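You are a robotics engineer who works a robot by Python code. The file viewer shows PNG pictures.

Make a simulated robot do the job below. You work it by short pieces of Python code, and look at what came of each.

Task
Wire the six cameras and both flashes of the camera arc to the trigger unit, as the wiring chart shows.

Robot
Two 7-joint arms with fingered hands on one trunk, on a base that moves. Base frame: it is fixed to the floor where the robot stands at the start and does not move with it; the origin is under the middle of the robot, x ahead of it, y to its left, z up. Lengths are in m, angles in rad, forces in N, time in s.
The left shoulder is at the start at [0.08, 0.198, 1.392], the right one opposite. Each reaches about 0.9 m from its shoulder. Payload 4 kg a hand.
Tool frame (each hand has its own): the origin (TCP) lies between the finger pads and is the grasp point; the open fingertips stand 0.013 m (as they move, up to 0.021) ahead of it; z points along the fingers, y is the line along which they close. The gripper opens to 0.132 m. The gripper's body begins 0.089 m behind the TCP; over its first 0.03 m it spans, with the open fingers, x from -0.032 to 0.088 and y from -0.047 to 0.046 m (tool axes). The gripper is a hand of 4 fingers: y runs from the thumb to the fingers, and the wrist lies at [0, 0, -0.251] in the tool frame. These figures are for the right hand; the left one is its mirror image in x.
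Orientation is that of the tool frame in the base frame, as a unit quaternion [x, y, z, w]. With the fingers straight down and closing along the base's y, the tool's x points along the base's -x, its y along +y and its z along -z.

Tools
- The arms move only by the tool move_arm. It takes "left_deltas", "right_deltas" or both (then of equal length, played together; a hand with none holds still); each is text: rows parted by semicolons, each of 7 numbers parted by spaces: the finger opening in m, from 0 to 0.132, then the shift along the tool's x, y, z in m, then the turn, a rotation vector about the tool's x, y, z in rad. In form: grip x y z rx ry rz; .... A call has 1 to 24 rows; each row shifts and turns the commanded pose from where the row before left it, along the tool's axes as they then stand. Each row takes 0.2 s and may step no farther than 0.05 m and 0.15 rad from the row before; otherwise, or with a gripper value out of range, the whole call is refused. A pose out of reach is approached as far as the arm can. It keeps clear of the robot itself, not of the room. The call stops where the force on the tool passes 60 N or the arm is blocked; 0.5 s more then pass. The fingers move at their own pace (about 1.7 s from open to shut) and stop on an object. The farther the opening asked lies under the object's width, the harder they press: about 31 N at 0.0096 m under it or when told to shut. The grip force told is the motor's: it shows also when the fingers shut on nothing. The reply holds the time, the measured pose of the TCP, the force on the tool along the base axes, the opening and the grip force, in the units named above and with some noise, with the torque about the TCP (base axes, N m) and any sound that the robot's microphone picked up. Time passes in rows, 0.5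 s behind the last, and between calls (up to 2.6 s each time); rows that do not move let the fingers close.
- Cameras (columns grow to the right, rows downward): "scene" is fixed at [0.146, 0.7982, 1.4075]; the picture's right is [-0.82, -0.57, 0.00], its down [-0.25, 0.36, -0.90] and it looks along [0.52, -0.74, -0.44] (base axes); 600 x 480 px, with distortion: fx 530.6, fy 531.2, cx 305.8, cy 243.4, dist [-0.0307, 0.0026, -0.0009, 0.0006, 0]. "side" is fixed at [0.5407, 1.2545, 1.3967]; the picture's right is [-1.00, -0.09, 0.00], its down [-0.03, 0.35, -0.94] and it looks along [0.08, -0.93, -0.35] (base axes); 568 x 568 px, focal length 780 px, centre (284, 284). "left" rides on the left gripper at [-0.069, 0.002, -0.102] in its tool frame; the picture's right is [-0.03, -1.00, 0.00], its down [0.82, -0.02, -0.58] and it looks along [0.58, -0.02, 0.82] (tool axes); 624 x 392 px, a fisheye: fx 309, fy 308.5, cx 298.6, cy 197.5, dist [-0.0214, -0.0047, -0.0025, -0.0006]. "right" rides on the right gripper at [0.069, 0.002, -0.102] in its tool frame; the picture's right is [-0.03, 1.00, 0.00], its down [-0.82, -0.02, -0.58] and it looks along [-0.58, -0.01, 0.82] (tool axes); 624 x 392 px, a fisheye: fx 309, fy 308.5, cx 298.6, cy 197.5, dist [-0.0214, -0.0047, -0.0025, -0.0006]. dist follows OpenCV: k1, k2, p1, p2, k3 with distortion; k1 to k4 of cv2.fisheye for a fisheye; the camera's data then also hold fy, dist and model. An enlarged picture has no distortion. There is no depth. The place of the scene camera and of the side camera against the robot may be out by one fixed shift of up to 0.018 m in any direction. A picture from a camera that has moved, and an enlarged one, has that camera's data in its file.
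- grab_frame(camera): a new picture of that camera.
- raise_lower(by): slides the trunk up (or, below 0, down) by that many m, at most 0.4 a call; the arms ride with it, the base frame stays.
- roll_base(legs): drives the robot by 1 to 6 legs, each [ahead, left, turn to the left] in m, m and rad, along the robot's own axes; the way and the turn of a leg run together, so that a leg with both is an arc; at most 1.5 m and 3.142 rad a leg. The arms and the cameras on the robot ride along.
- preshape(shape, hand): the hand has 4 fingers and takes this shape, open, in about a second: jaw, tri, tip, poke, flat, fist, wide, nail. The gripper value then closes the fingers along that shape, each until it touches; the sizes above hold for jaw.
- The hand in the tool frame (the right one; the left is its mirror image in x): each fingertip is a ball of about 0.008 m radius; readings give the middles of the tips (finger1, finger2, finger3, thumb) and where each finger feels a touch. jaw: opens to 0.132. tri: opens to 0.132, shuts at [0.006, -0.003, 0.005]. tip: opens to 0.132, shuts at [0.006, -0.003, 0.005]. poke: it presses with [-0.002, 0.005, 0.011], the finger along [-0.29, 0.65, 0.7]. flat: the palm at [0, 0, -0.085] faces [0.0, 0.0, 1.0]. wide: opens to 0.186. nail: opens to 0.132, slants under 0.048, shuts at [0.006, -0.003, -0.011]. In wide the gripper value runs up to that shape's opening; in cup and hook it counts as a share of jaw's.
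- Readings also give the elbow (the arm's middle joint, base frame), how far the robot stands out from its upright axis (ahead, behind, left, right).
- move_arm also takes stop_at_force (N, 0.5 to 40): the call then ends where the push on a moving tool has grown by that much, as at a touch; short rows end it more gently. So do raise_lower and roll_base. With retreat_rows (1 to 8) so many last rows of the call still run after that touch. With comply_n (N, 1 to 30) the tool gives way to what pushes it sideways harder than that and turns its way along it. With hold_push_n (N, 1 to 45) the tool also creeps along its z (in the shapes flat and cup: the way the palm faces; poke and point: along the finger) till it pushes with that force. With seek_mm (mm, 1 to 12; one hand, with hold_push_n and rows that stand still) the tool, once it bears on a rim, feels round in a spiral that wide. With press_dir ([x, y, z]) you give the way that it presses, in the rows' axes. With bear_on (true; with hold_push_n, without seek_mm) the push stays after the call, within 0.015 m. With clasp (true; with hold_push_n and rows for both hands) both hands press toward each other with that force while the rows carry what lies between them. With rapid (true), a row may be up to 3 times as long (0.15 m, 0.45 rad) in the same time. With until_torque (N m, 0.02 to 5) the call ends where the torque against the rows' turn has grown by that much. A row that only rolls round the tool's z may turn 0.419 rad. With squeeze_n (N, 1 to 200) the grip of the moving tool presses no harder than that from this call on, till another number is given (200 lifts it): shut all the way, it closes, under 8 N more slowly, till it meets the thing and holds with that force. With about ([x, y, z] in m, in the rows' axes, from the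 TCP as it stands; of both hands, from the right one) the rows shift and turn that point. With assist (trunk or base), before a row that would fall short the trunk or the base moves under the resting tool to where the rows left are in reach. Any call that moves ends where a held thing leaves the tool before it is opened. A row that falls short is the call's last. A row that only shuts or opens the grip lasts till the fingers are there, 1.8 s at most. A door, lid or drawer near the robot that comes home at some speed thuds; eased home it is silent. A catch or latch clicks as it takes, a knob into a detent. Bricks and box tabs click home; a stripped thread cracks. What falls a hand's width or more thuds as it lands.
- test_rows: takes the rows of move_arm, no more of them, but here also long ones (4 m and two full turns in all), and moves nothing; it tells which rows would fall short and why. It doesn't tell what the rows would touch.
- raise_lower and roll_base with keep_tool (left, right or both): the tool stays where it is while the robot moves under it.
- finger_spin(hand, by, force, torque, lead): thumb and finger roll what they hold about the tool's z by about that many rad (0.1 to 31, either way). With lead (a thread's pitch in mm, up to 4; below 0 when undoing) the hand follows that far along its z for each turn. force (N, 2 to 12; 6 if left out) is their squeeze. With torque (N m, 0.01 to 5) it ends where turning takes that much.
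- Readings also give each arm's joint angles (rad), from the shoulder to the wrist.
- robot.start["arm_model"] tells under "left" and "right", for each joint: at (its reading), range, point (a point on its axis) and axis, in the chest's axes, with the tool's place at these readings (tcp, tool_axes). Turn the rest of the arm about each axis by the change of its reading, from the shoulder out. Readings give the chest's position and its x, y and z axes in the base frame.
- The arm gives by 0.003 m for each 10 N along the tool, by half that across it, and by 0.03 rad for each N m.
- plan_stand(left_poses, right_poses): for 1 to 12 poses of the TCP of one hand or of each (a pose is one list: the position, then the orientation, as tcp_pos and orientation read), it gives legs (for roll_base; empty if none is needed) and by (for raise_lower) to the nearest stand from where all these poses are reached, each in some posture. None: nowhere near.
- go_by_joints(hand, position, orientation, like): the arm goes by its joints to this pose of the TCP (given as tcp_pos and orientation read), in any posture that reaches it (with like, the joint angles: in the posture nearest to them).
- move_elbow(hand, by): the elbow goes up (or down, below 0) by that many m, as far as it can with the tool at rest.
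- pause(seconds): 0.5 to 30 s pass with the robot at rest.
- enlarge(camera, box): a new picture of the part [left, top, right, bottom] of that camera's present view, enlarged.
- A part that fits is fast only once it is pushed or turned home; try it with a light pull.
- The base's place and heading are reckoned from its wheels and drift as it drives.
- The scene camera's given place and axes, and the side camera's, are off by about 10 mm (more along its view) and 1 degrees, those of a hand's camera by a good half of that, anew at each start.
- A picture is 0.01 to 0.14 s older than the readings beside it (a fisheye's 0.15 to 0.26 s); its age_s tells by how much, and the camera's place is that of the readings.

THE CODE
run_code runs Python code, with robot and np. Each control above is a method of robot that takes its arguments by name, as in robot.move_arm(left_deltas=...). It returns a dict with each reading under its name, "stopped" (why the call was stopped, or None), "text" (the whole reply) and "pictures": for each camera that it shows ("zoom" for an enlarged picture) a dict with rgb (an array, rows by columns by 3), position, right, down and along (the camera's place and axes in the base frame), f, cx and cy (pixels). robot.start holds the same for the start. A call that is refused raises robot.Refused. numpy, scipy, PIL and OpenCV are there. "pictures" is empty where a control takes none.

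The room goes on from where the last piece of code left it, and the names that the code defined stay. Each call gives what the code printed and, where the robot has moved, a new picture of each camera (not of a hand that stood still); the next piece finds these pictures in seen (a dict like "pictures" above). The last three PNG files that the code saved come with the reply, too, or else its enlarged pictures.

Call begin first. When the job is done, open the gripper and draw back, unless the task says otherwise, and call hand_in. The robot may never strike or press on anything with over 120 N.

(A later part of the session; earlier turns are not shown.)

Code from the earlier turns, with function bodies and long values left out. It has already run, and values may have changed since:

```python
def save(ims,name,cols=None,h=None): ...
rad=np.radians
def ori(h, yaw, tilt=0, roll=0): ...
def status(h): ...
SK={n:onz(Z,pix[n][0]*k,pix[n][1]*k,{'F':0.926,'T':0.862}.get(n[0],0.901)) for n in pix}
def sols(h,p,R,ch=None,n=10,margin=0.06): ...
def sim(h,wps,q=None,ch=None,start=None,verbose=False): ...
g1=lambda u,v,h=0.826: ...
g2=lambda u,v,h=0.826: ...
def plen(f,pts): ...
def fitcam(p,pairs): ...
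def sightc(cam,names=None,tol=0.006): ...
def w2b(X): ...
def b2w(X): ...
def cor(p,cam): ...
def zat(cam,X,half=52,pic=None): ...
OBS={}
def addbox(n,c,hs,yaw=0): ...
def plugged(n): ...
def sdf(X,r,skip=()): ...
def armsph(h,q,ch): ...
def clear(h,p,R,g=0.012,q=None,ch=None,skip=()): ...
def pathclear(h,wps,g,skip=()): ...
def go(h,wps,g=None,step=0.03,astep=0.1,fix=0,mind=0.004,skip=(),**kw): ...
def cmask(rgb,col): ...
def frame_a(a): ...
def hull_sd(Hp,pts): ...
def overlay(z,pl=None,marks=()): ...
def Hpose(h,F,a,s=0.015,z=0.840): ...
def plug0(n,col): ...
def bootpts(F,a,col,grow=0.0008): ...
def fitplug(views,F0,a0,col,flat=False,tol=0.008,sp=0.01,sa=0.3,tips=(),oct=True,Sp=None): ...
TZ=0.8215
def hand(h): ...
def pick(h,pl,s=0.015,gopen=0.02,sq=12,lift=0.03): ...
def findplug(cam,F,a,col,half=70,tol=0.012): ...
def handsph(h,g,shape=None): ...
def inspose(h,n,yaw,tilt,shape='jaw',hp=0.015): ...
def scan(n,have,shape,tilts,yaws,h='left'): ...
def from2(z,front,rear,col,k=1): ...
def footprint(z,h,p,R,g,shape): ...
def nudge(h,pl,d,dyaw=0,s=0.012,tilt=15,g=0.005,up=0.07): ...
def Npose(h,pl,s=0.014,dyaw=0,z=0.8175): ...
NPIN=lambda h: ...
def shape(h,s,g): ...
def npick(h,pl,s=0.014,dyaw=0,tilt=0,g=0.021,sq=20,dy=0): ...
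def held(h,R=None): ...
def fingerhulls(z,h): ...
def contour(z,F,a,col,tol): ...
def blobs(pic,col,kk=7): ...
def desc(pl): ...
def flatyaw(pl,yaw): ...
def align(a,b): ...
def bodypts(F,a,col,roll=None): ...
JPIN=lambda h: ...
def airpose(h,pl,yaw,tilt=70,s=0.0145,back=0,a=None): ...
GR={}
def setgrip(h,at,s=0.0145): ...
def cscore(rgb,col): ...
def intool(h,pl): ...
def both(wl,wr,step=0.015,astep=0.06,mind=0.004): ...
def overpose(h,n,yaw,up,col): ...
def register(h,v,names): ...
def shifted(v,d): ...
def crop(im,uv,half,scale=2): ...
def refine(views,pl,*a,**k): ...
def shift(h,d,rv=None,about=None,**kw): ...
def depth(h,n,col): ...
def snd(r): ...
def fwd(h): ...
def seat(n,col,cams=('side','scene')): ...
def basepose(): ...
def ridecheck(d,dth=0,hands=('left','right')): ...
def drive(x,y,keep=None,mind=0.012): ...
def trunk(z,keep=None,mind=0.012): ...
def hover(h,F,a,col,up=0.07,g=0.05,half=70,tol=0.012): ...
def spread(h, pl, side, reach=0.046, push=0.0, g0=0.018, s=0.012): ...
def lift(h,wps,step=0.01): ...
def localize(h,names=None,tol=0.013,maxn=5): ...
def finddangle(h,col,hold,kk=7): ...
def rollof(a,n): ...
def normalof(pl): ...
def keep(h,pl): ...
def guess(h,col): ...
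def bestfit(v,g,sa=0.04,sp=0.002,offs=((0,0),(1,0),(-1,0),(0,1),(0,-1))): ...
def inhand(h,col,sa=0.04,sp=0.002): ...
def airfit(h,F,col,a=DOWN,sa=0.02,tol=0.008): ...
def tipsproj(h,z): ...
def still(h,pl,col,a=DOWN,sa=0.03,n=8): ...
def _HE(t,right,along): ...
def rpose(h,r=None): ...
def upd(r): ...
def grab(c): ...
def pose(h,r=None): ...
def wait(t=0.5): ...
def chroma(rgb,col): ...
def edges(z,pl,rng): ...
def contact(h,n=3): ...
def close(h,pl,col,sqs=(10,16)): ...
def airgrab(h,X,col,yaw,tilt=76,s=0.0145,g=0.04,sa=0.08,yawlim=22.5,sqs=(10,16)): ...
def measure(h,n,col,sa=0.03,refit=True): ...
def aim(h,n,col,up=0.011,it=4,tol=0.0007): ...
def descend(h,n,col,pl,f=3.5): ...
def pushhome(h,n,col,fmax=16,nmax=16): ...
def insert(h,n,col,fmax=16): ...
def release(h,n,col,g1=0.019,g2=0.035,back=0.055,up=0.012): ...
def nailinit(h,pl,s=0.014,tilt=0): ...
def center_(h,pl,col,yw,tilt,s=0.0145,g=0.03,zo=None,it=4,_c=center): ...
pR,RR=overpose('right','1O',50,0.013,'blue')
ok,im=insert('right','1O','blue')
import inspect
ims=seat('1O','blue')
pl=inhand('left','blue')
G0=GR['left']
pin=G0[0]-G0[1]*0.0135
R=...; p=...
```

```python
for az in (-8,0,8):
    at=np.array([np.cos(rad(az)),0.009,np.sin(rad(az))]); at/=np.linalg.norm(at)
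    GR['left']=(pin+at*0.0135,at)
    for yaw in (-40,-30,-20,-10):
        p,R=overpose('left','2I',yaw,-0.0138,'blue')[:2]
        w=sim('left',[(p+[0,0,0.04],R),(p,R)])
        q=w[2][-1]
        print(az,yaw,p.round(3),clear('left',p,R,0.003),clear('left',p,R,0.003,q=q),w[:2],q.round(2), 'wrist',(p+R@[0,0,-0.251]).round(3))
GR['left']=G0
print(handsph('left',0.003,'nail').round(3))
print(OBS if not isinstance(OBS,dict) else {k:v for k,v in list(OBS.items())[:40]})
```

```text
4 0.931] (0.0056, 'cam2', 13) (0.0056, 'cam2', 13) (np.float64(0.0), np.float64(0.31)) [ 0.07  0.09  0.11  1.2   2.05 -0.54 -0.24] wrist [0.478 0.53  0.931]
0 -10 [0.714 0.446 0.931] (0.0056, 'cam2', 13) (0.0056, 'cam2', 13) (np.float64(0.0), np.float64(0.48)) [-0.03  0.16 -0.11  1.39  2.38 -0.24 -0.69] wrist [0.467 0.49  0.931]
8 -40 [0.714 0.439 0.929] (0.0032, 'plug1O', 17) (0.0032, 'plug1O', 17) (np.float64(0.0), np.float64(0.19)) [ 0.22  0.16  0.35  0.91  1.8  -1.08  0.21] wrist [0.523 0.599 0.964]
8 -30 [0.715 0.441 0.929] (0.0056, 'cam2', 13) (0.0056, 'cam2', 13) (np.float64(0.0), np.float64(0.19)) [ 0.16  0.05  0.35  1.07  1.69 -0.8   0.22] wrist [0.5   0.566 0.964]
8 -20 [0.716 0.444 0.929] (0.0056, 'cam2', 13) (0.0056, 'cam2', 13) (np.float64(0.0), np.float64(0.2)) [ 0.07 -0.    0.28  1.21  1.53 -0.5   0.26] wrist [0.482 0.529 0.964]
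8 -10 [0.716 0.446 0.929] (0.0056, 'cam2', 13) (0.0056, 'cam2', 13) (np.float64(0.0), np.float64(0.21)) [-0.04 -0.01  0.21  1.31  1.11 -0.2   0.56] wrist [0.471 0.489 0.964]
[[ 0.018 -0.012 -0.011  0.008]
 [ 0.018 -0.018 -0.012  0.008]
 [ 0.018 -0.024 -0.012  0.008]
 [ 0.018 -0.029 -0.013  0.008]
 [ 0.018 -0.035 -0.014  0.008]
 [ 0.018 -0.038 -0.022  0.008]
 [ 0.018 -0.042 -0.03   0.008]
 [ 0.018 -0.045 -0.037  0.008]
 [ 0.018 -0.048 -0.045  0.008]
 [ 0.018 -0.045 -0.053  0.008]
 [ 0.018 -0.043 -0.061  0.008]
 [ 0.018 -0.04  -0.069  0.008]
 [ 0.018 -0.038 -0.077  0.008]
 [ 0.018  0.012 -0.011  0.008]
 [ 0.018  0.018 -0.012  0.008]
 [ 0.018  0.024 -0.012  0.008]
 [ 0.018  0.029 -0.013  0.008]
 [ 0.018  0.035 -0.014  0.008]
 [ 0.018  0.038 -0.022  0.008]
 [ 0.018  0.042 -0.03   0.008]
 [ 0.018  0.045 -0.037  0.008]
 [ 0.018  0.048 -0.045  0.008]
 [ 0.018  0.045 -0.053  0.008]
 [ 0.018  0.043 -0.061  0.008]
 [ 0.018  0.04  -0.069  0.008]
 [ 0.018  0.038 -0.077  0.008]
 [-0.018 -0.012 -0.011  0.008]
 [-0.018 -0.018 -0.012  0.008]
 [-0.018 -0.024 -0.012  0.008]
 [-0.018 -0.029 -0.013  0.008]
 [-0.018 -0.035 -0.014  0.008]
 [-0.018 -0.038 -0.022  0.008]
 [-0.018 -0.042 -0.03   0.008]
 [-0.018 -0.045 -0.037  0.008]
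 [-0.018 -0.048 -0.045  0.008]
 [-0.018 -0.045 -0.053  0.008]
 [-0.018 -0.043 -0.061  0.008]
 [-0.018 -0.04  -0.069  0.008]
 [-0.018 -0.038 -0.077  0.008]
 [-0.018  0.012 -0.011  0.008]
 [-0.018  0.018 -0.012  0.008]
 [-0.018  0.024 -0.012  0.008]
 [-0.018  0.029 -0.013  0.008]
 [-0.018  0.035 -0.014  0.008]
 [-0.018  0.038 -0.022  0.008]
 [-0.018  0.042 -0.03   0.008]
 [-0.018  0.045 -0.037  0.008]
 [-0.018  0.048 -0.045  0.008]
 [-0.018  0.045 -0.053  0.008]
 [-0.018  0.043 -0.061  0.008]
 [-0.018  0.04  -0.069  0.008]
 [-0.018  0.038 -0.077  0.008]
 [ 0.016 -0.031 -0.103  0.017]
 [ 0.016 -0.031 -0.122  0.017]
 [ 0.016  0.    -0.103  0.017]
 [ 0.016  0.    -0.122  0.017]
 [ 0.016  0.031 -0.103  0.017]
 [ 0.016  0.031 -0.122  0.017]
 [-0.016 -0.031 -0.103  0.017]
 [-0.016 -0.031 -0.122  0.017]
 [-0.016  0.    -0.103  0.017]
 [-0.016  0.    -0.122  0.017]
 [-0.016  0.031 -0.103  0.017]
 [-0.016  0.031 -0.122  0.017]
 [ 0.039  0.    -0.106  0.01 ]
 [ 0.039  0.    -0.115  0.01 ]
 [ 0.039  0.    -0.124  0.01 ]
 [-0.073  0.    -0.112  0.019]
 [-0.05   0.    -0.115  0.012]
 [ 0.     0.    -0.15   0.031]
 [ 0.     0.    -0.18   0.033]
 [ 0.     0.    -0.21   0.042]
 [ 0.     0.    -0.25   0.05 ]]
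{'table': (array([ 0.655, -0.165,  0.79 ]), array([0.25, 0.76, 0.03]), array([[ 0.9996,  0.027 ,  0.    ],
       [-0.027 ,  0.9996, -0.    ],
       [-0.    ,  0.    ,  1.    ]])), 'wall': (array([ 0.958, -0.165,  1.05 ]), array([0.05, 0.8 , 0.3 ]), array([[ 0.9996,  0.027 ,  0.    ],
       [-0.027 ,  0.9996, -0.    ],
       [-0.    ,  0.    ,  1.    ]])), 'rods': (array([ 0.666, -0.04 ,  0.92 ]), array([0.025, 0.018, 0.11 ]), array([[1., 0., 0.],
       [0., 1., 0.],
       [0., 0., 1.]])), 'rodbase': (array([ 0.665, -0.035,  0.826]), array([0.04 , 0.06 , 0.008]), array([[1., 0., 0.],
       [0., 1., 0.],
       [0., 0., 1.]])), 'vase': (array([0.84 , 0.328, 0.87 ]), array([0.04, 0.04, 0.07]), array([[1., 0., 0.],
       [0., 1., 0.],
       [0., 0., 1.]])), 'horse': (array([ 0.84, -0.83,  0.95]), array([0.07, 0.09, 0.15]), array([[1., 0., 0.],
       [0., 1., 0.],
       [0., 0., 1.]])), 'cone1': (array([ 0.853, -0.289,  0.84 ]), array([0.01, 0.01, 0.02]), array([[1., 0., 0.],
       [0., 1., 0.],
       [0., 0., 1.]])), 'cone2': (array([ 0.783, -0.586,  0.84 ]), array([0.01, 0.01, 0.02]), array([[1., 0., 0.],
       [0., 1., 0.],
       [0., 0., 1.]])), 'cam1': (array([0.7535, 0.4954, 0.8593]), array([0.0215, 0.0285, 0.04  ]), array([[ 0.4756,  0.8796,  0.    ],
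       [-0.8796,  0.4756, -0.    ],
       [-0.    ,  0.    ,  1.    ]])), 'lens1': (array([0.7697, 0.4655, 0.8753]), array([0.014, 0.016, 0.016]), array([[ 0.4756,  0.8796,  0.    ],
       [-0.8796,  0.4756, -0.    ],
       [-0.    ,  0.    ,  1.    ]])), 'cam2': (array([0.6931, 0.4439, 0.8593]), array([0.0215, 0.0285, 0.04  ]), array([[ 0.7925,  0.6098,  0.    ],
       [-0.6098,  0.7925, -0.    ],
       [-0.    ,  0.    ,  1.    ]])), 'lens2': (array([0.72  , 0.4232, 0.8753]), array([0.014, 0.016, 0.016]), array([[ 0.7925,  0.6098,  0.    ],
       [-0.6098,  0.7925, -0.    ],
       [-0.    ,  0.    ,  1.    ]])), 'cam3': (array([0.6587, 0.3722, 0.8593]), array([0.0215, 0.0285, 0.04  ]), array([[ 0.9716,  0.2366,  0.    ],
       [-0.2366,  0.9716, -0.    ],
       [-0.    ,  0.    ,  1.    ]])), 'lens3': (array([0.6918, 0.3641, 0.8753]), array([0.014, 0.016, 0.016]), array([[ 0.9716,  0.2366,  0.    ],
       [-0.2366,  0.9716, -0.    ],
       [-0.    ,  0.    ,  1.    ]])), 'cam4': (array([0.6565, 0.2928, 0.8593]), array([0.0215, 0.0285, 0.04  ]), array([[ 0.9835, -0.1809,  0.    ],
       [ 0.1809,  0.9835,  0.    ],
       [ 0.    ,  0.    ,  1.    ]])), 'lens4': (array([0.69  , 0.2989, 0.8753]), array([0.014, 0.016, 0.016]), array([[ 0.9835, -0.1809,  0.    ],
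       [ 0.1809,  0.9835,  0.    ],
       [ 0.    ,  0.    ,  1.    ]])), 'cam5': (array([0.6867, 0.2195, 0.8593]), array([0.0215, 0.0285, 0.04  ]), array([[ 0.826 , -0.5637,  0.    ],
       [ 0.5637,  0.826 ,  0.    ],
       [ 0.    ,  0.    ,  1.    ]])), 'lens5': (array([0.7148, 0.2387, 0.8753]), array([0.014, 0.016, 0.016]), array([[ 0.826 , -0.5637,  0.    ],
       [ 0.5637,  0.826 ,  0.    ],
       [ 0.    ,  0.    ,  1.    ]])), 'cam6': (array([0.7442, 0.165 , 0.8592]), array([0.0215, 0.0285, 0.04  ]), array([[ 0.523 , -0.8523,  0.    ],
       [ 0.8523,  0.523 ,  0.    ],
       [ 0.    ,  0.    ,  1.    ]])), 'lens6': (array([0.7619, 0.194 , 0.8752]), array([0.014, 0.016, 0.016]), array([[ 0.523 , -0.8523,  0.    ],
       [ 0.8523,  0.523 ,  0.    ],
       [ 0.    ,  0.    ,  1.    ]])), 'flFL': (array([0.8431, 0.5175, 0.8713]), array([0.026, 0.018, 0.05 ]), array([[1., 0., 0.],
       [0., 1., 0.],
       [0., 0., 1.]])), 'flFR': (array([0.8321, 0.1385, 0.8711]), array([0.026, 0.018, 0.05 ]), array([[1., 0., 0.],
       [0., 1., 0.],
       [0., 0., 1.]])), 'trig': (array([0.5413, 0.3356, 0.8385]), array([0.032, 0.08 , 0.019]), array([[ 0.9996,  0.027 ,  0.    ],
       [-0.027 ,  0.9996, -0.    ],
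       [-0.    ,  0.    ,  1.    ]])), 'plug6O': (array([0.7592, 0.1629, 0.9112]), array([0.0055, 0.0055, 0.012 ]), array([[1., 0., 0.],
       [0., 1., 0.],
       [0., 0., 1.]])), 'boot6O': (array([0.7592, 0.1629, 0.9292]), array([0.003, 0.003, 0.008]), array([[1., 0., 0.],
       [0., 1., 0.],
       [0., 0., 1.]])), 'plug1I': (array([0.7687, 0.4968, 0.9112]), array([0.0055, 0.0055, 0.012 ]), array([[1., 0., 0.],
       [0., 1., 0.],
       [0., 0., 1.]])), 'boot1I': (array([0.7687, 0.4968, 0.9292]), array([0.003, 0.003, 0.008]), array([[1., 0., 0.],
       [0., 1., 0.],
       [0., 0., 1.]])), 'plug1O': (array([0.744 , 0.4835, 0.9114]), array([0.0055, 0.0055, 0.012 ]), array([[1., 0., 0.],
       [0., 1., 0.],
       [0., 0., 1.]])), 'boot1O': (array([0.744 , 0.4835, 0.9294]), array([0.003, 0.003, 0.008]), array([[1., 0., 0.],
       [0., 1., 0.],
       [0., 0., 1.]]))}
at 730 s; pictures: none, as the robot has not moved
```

```python
for az in (-8,-4):
    at=np.array([np.cos(rad(az)),0.009,np.sin(rad(az))]); at/=np.linalg.norm(at)
    GR['left']=(pin+at*0.0135,at)
    for yaw in (-40,-30,-25,-20,-10):
        p,R=overpose('left','2I',yaw,-0.0138,'blue')[:2]
        w=sim('left',[(p+[0,0,0.04],R),(p,R)])
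        q=w[2][-1]
        print(az,yaw,p.round(3),clear('left',p,R,0.003,q=q),clear('left',p,R,0.003,q=q,skip=('cam2','plug1O','boot1O')),float(w[0]),float(w[1]),q.round(2), (p+R@[0,0,-0.251]).round(3))
GR['left']=G0
import dis
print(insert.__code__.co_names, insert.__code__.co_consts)
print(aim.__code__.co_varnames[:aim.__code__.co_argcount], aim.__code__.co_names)
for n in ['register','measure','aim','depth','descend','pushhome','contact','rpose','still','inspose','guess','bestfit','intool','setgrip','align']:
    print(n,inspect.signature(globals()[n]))
```

```text
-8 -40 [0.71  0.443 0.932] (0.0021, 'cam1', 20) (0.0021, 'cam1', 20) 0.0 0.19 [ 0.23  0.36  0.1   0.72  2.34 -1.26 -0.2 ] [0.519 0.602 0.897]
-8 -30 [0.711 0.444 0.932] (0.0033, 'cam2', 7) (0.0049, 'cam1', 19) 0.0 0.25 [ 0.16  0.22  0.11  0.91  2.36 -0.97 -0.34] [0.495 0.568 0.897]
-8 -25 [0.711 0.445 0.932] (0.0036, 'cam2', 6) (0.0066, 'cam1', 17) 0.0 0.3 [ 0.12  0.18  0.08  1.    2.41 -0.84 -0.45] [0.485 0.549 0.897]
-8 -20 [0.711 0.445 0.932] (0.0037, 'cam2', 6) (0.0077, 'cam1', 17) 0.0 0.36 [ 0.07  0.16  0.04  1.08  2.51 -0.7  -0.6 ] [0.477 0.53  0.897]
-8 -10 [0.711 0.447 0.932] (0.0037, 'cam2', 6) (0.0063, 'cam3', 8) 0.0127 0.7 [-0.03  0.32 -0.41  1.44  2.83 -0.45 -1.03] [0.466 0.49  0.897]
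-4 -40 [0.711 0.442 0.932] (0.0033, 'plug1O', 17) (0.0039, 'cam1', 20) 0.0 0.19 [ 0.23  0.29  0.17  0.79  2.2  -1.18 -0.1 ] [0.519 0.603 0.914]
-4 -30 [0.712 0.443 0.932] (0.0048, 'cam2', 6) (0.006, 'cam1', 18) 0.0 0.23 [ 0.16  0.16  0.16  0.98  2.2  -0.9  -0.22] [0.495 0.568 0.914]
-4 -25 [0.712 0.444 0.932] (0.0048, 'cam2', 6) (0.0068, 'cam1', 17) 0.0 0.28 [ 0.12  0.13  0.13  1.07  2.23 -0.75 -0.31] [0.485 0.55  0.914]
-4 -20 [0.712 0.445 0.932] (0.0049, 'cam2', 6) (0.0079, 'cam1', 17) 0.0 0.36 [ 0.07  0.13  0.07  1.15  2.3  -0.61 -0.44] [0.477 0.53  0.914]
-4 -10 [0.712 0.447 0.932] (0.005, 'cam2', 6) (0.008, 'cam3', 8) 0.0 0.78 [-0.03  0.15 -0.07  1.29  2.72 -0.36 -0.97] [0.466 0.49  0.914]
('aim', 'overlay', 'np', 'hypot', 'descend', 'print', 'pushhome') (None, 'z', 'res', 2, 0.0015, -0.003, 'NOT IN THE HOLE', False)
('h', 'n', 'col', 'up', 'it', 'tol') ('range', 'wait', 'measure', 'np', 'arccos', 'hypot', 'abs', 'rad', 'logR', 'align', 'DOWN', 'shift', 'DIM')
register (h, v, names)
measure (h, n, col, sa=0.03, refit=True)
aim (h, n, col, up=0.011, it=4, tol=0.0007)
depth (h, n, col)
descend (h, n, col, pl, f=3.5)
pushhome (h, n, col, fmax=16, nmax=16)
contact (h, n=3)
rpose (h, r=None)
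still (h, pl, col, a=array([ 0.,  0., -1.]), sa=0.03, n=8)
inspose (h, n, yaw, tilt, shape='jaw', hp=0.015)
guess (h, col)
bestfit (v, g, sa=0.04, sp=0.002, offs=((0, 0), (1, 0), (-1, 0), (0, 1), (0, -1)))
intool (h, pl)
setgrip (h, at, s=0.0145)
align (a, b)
at 730 s; pictures: none, as the robot has not moved
```

```python
h='left'
def bootof(h,p,R,col='blue'):
    Ft,at=GR[h]; return p+R@(Ft-at*0.038)
po,Ro=overpose(h,'2I',-28,0.013,'blue')[:2]
wps=[(np.array([0.70,0.515,1.07]),ori(h,-46,52)),(np.array([0.70,0.485,1.04]),ori(h,-38,75)),(po+[-0.005,0.005,0.05],ori(h,-30,92)),(po+[0,0,0.015],Ro)]
for p,R in wps: print(np.linalg.norm(bootof(h,p,R)-(SK['1O']+[0,0,0.038])))
print(sim(h,wps)[:2])
lift(h,wps,step=0.012)
status(h)
pl=inhand(h,'blue')
save([overlay(pl['z'],pl),zat('side',SK['2I']+[0,0,0.06],110)],'a.png',h=600)
```

```text
0.15256167797147818
0.11971341834573312
0.0923119962274876
0.06475694473980578
(np.float64(0.0), np.float64(0.2))
left w 0.0006 f 19.6 tips [[0.0174, 0.011, -0.0117], [0.0183, -0.0101, -0.0121]] touch [None, [0.0179, 0.0062, -0.0126], [0.0175, -0.0061, -0.0133], None] F [-0.1, -0.7, -0.3]
left p [0.7099, 0.4432, 0.9757] q [0.147, 0.058, 0.267, 1.087, 2.206, -0.826, -0.199] F [-0.1, -0.7, -0.3] w 0.0006 19.6 elbow [0.1993, 0.5111, 1.0256] chest [0.0246, 0.2995, 1.3404]
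left F [0.702  0.447  0.9417] tilt 1.4 a [ 0.018 -0.018 -1.   ] roll 29 cost 26.8 [112] | s 12.3 off [-0.  -0.2 -0.3] at [ 0.993  0.003 -0.115]
   good 92
at 736 s; pictures: scene, left, side, a.png
```

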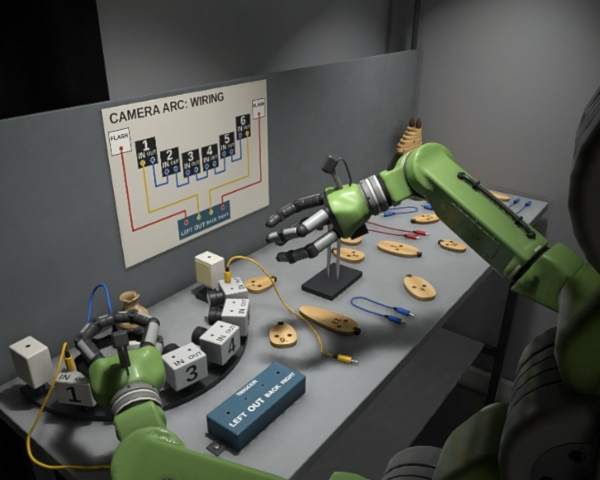

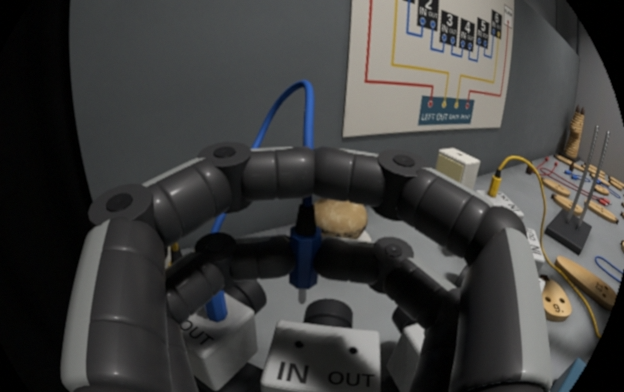

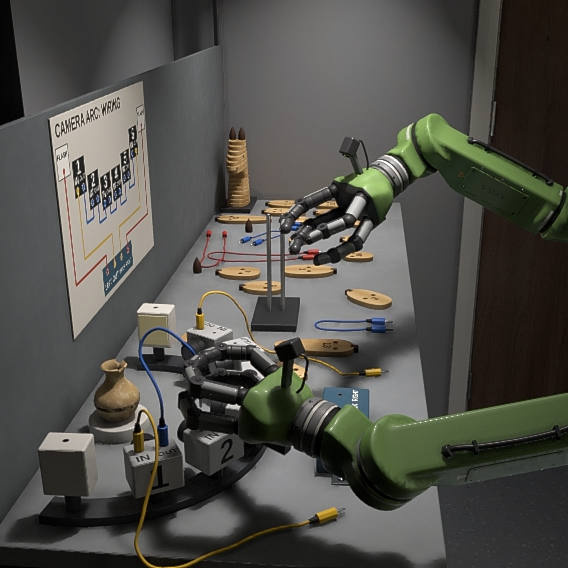

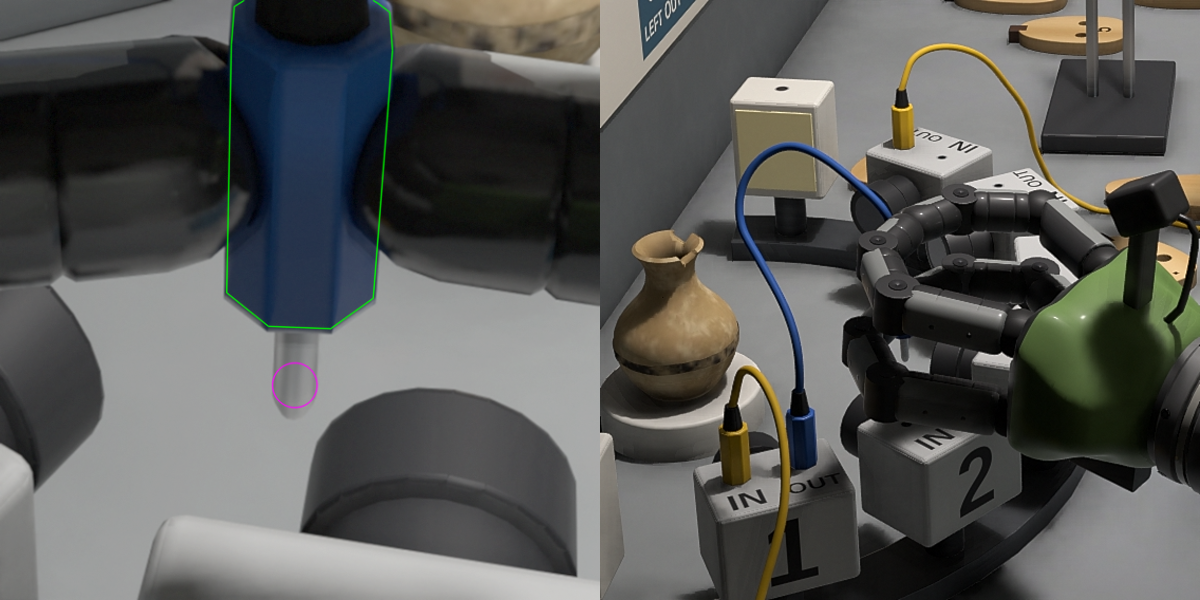

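```python
keep(h,pl)
v=zat('side',pl['F']+[0,0,0.005],47)
im1=overlay(v,pl)
res=aim(h,'2I','blue')
print(type(res), res.keys() if isinstance(res,dict) else len(res))
pl=res
v=zat('side',pl['F']+[0,0,0.005],47)
save([im1,overlay(pl['z'],pl,[SK['2I']]),overlay(v,pl,[SK['2I']])],'a.png',h=600)
```

```text
left F [0.7021 0.4468 0.9415] tilt 3.5 a [ 0.017 -0.058 -0.998] roll 30 cost 17.5 [69] | s 12.7 off [-0.   0.1 -0.2] at [ 0.995 -0.033 -0.096]
  reg [ 1.4 -0.8  1.2] tip-socket mm [ 0.8 -2.1 29.6] tilt 3.5
  reg [ 0.3 -1.2  0.6] tip-socket mm [ 0.2 -1.6 10.4] tilt 0.4
  reg [ 0.3 -1.9  0.9] tip-socket mm [-0.4  0.3 12.2] tilt 0.3
<class 'dict'> dict_keys(['F', 'a', 'roll', 'col', 'tip', 'Ft', 'at', 'z', 'd', 'seen', 'e', 'res'])
at 739 s; pictures: scene, left, side, a.png
```

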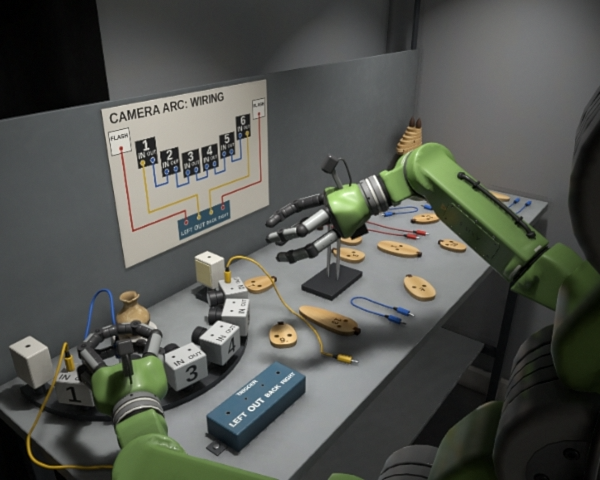

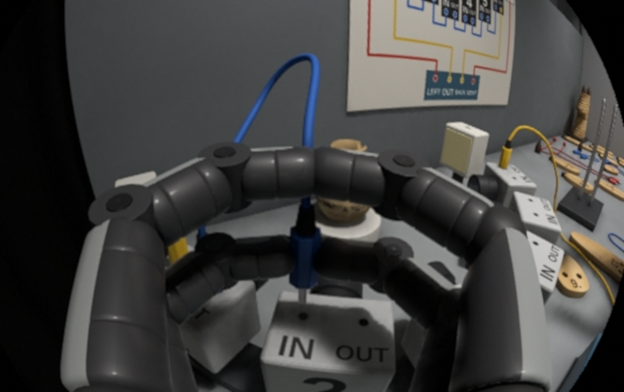

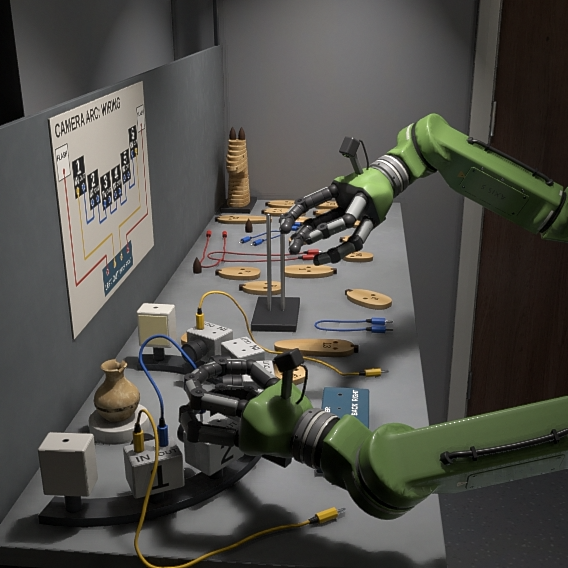

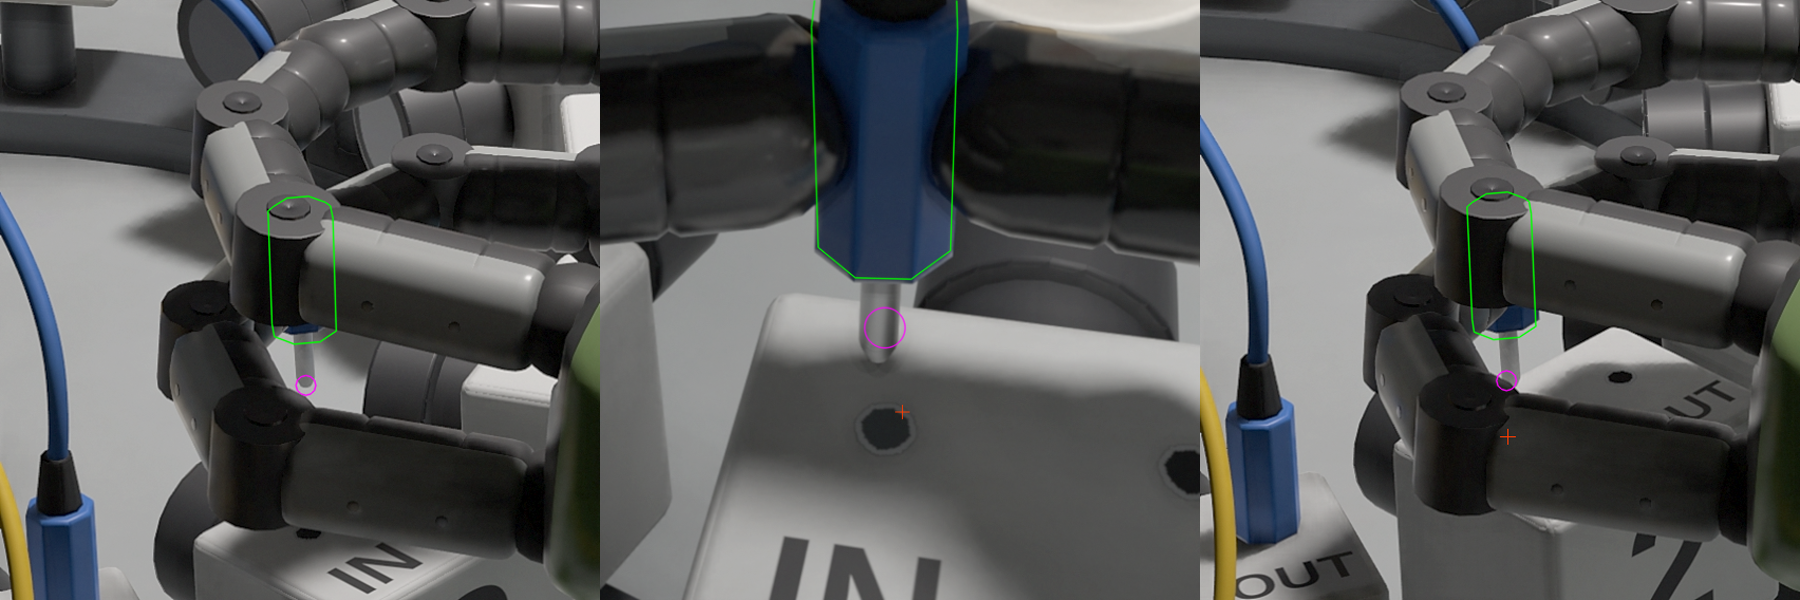

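```python
ok,img=insert(h,'2I','blue')
print(ok); hand(h); status(h)
v=zat(h,SK['2I']+[0,0,0.01],60)
save([img,v]+seat('2I','blue'),'a.png',h=450)
```

```text
left F [0.702  0.4496 0.9247] tilt 1.9 a [ 0.015  0.029 -0.999] roll 29 cost 24.4 [101] | s 12.4 off [-0.  -0.2 -0.4] at [ 0.995 -0.001 -0.102]
  reg [ 0.1 -1.7  0.7] tip-socket mm [-0.7  1.2 12.3] tilt 1.9
  reg [ 1.8 -2.1  2. ] tip-socket mm [-0.2  0.2 11.3] tilt 0.4
STOPPED stopped in row 15 (left hand): the force on the tool changed by as much as was asked; the commanded pose now lies on the row's line, as far along as the tool got
  tip [ 0.1 -0.4 -3.9] F [1.5, -0.8, 1.0] []
  push [(np.float64(1.3), ''), (np.float64(3.4), ''), (np.float64(2.5), ''), (np.float64(4.9), ''), (np.float64(7.4), ''), (np.float64(7.3), ''), (np.float64(8.8), ''), (np.float64(9.4), ''), (np.float64(8.7), 'snap'), (np.float64(9.2), '')] tip [  1.7  -2.7 -15.8] F [-1.53 -0.3   9.25]
  back [np.float64(6.7), np.float64(1.3), np.float64(-4.3)] tip [  1.4  -1.8 -12.9] []
left w 0.0002 f 19.9 tips [[0.0175, 0.009, -0.0122], [0.018, -0.0115, -0.012]] touch [None, [0.0183, 0.0063, -0.0119], [0.0183, -0.0066, -0.0113], None] F [-0.15, 0.28, -4.31]
True
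left w 0.0002 f 20.1 tips [[0.0175, 0.009, -0.0122], [0.018, -0.0115, -0.012]] touch [None, [0.0181, 0.005, -0.0127], [0.0181, -0.0052, -0.0118], None] F [0.6, -0.5, -4.8]
left p [0.7112, 0.4428, 0.9292] q [0.147, 0.136, 0.176, 0.979, 2.278, -0.867, -0.318] F [0.6, -0.5, -4.8] w 0.0002 20.1 elbow [0.2052, 0.5142, 1.0261] chest [0.0274, 0.299, 1.34]
at 754 s; pictures: scene, left, side, a.png
```

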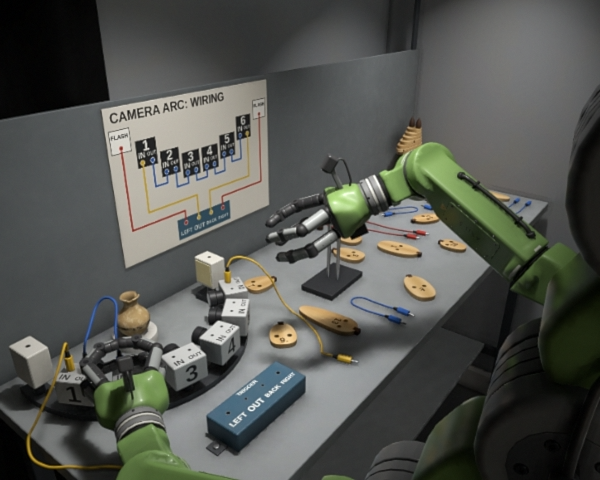

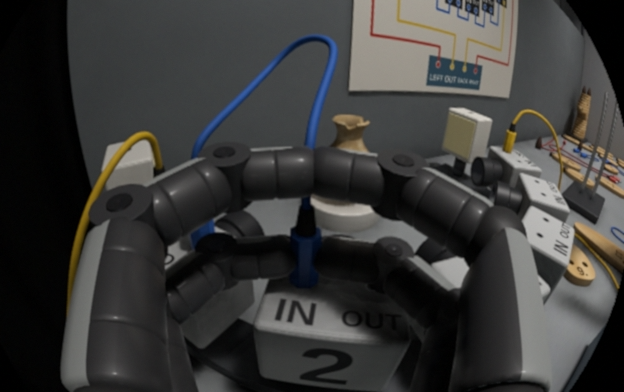

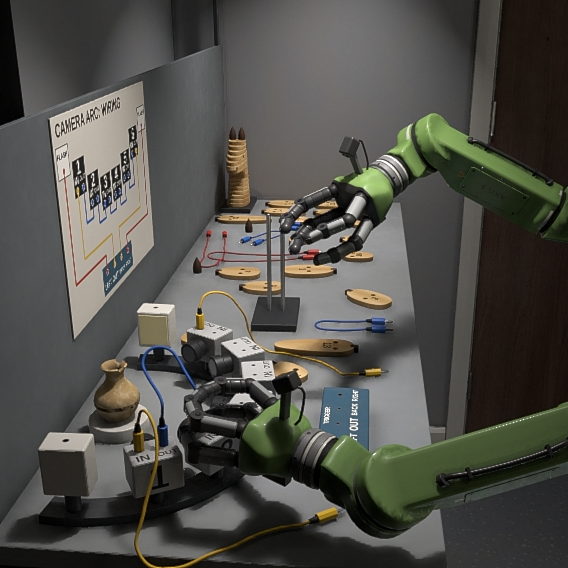

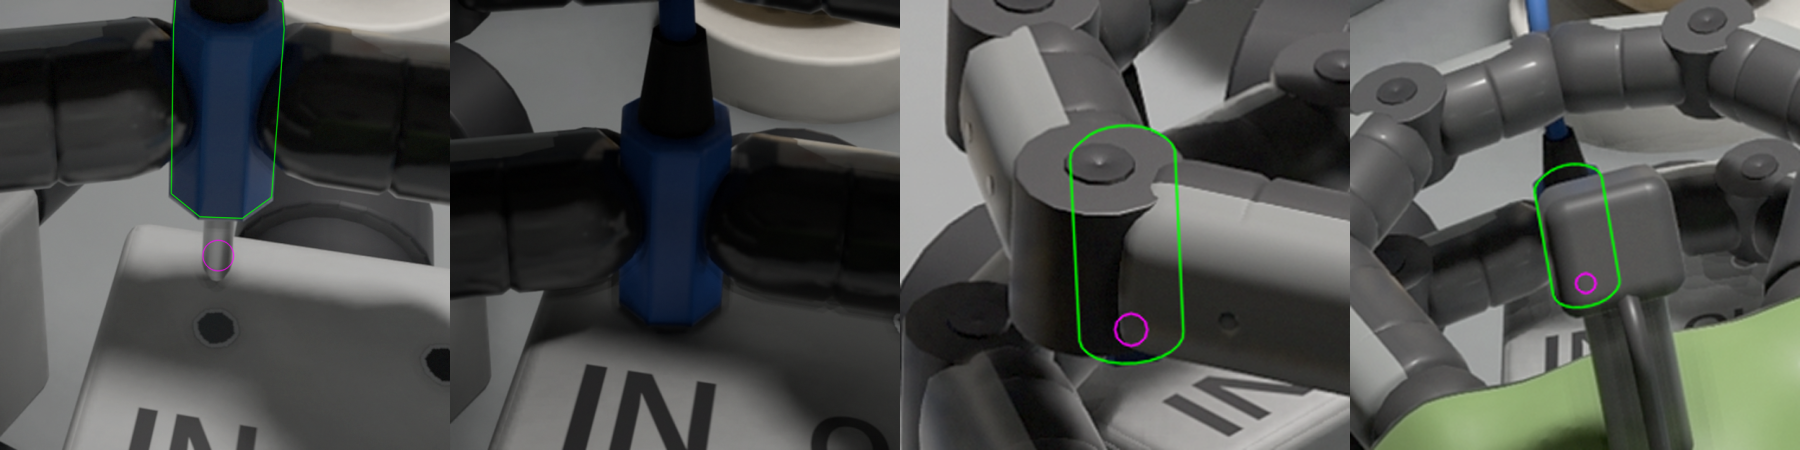

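```python
p,R=pose(h); print(clear(h,p,R,0.019))
release(h,'2I','blue',g1=0.019,g2=0.019,back=0.05,up=0.018)
status(h)
save([zat(h,SK['2I']+[0,0,0.01],60)]+seat('2I','blue'),'a.png',h=450)
```

```text
(0.0023, 'cam2', 5)
  released [-0.3, -0.1, 0.3] []
left p [0.6673, 0.469, 0.9538] q [0.236, -0.066, 0.288, 1.18, 2.129, -0.909, -0.11] F [-0.3, -0.1, 0.3] w 0.0184 0.0 elbow [0.1585, 0.5129, 1.0175] chest [0.0243, 0.2995, 1.341]
at 758 s; pictures: scene, left, side, a.png
```

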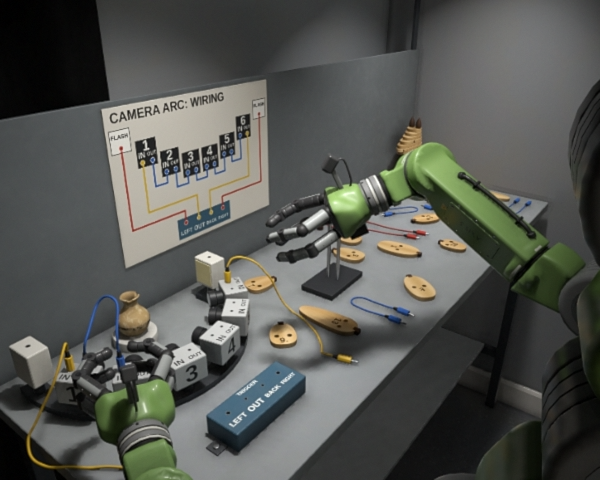

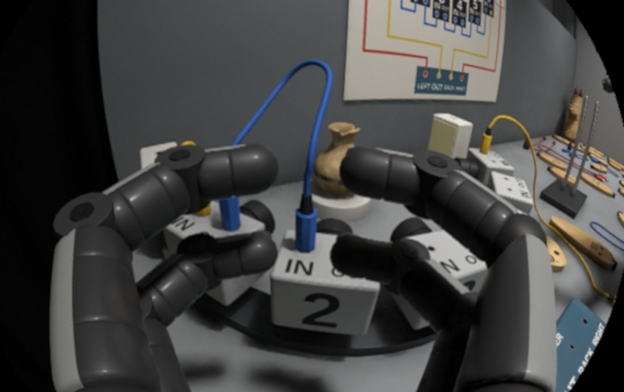

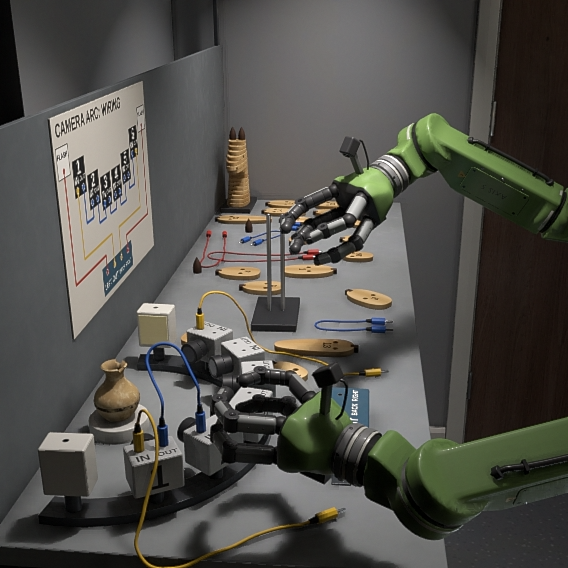

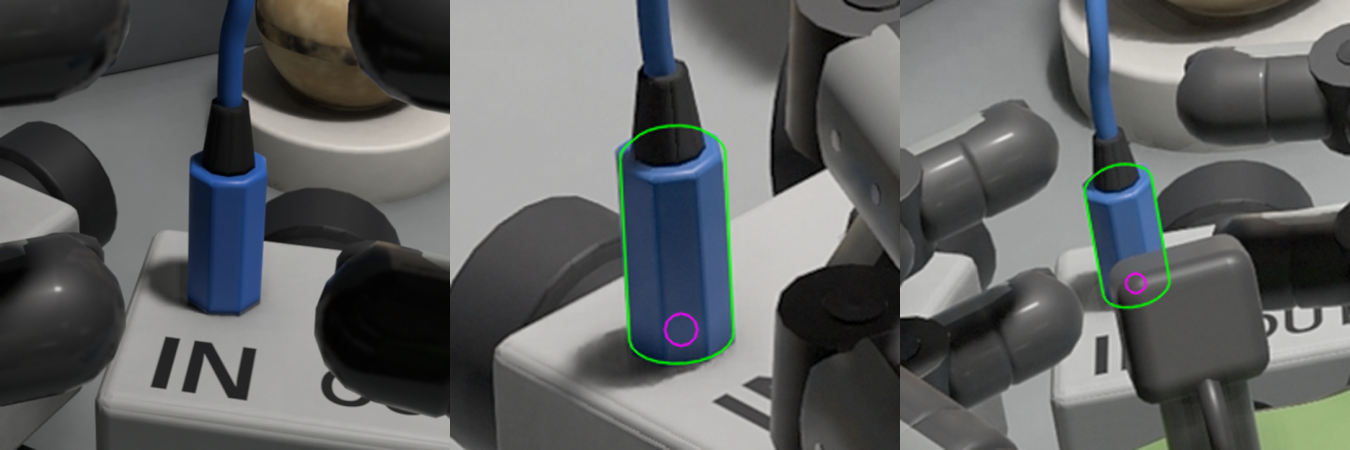

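```python
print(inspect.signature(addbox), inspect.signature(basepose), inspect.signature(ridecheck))
p,R=pose('left')
go('left',[(p+[-0.04,0.02,0.05],ori('left',-30,80)),(np.array([0.56,0.50,1.08]),ori('left',-30,50))],g=0.02)
go('right',[(np.array([0.56,0.06,1.13]),ori('right',25,55))])
status('left');status('right')
print(basepose())
drive(0.023,0.0)
print(basepose()); status('left');status('right')
```

```text
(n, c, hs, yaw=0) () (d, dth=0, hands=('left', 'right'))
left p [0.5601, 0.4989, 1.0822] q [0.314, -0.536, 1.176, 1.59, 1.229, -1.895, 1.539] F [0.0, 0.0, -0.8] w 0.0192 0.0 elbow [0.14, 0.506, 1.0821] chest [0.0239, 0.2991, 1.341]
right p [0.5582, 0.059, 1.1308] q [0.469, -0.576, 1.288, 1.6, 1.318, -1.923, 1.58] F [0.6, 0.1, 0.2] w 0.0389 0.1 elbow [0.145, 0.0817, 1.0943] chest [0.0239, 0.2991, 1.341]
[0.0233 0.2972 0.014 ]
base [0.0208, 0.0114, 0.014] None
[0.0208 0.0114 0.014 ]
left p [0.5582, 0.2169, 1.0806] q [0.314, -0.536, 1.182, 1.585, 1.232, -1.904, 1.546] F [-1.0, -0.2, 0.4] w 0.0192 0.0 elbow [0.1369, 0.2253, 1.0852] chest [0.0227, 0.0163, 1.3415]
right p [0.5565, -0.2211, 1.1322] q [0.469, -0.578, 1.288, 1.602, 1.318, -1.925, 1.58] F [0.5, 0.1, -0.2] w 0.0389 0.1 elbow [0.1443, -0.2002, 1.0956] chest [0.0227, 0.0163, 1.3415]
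at 764 s; pictures: scene, right, left, side
```

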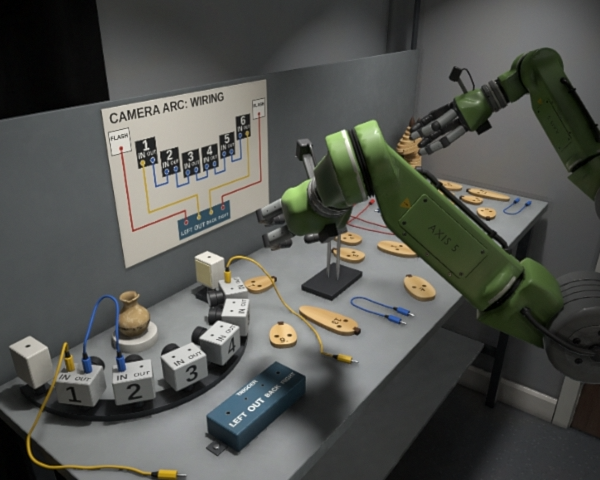

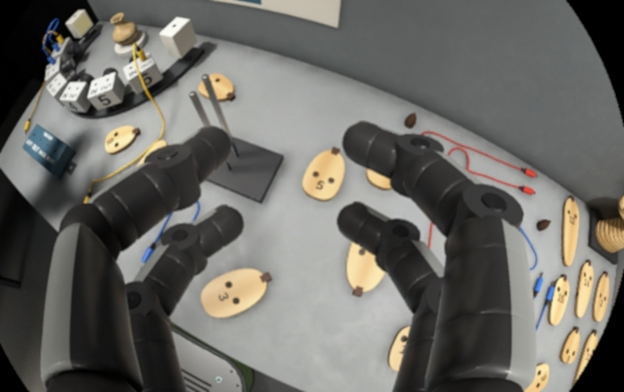

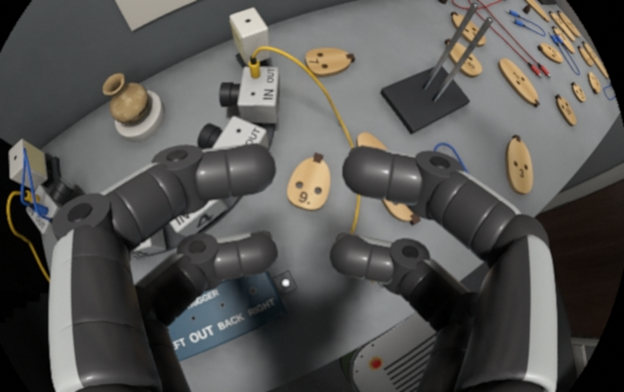

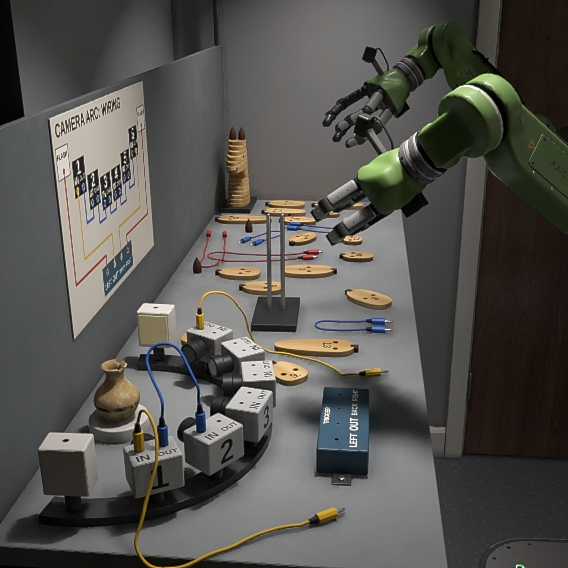

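```python
h='left'
print(localize(h))
addbox('cabA',[0.735,0.46,0.99],[0.035,0.03,0.04])
shape(h,'jaw',0.07)
Fb=np.array([0.465,-0.02,TZ+0.0055]); ab=np.array([-1.,0,0])
pg,Rg=Hpose(h,Fb,ab)
print(pg, sim(h,[(np.array([0.52,0.10,1.02]),ori(h,-15,25)),(pg+[0,0,0.08],Rg)],verbose=True)[:2])
go(h,[(np.array([0.52,0.10,1.02]),ori(h,-15,25)),(pg+[0,0,0.08],Rg)],g=0.09)
wait(0.5)
z=zat(h,Fb+[0.03,0,0],130)
save([z],'a.png',h=800)
status(h)
```

```text
localize ['5O', '6I', 'TB', 'TR', 'TO'] shift mm [-1.1  5.7  0. ] rot -0.49 res 0.19 total rot 0.15
None
   0.0 [-0.28 -0.51  1.29  1.41  0.77 -2.19  2.34]
   0.0 [-0.54 -0.08  1.29  0.55  0.78 -2.2   2.88]
[ 0.498 -0.02   0.84 ] (np.float64(0.0), np.float64(0.16))
left p [0.4964, -0.0195, 0.9227] q [-0.543, -0.093, 1.264, 0.634, 0.813, -2.267, 2.918] F [0.2, -0.1, -0.4] w 0.0885 0.0 elbow [0.2316, 0.1347, 1.1408] chest [0.023, 0.014, 1.3379]
at 771 s; pictures: scene, right, left, side, a.png
```

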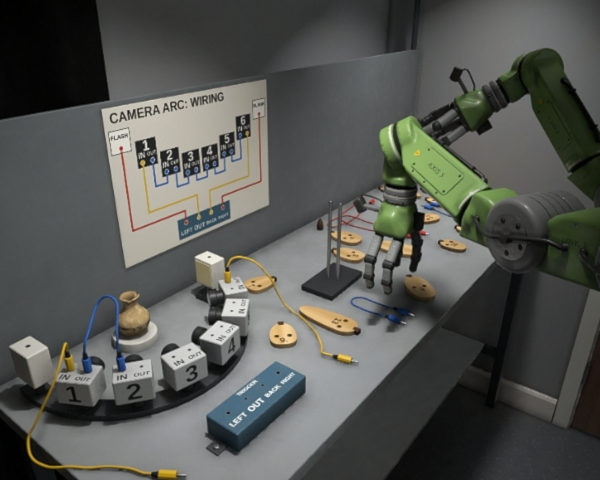

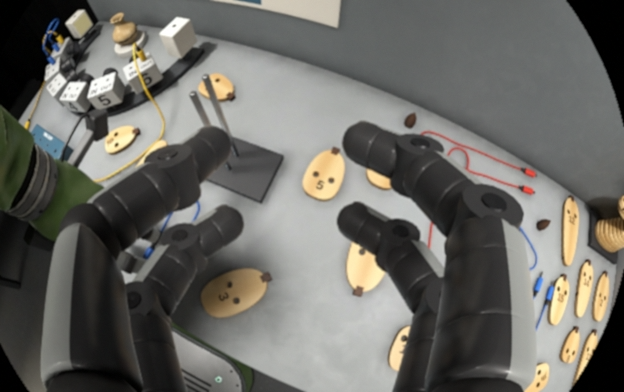

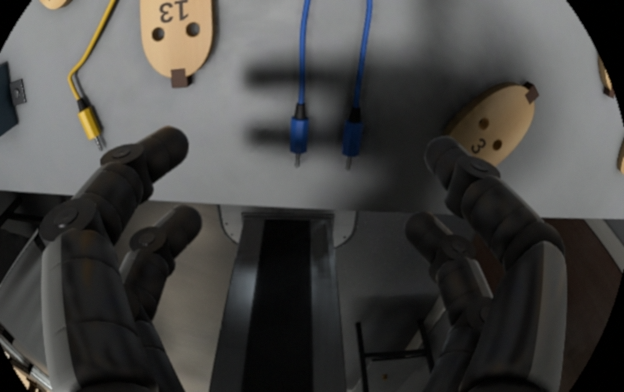

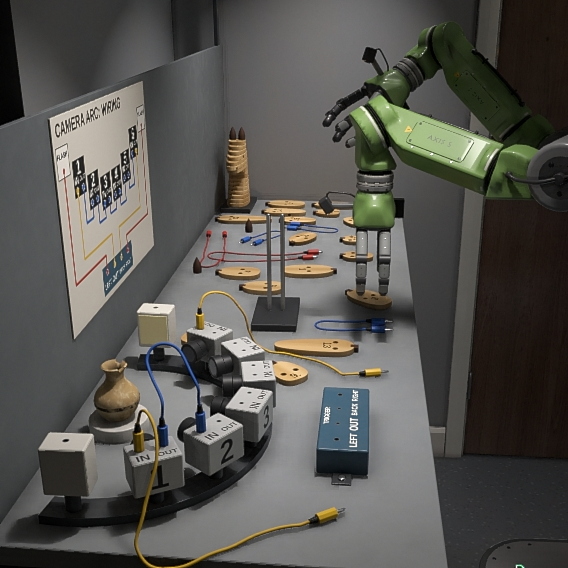

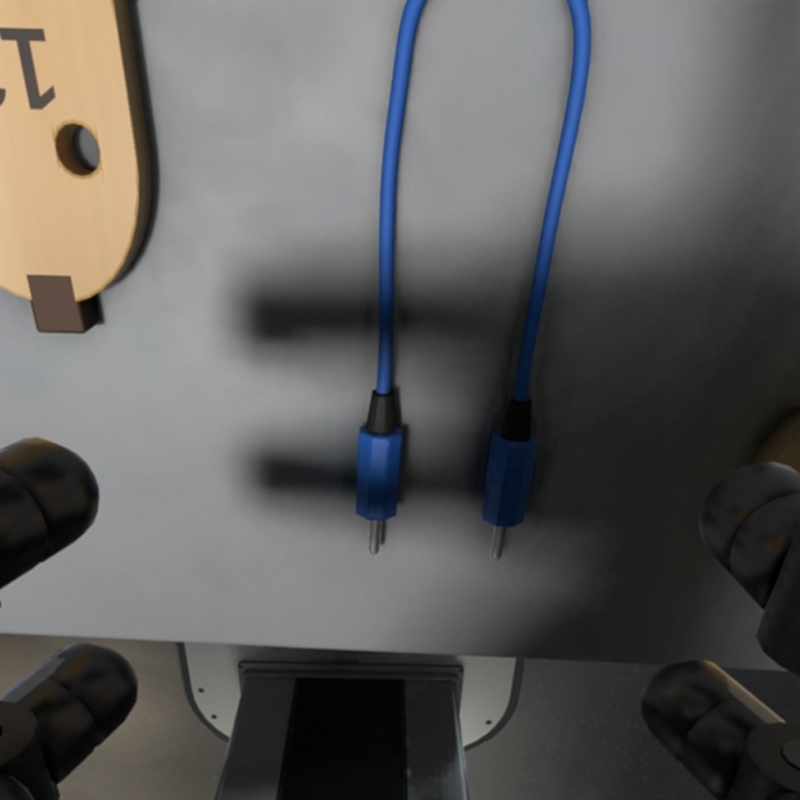

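```python
k=z['rgb'].shape[0]/800
F1,a1=from2(z,(376,518),(381,430),'blue',k); F2_,a2=from2(z,(502,523),(513,436),'blue',k)
pa=findplug(h,F1,a1,'blue',tol=0.006); pb=findplug(h,F2_,a2,'blue',tol=0.006)
print(np.linalg.norm(pa['F']-pb['F']))
print([j['range'] for j in robot.start['arm_model']['left']['joints']] if 'joints' in robot.start['arm_model']['left'] else robot.start['arm_model']['left'].keys())
pg,Rg=Npose(h,pa,0.016)
save([overlay(pa['z'],pa),overlay(pb['z'],pb),footprint(z,h,pg,Rg,0.021,'nail')],'a.png',h=600)
```

```text
plug [ 0.4722 -0.016   0.8271] -1.6 cost 33.3 [358]
plug [ 0.4715 -0.0517  0.8271] -1.2 cost 42.9 [348]
0.03572928596988175
dict_keys(['at', 'range', 'point', 'axis', 'slides', 'tcp', 'tool_axes'])
at 771 s; pictures: a.png
```

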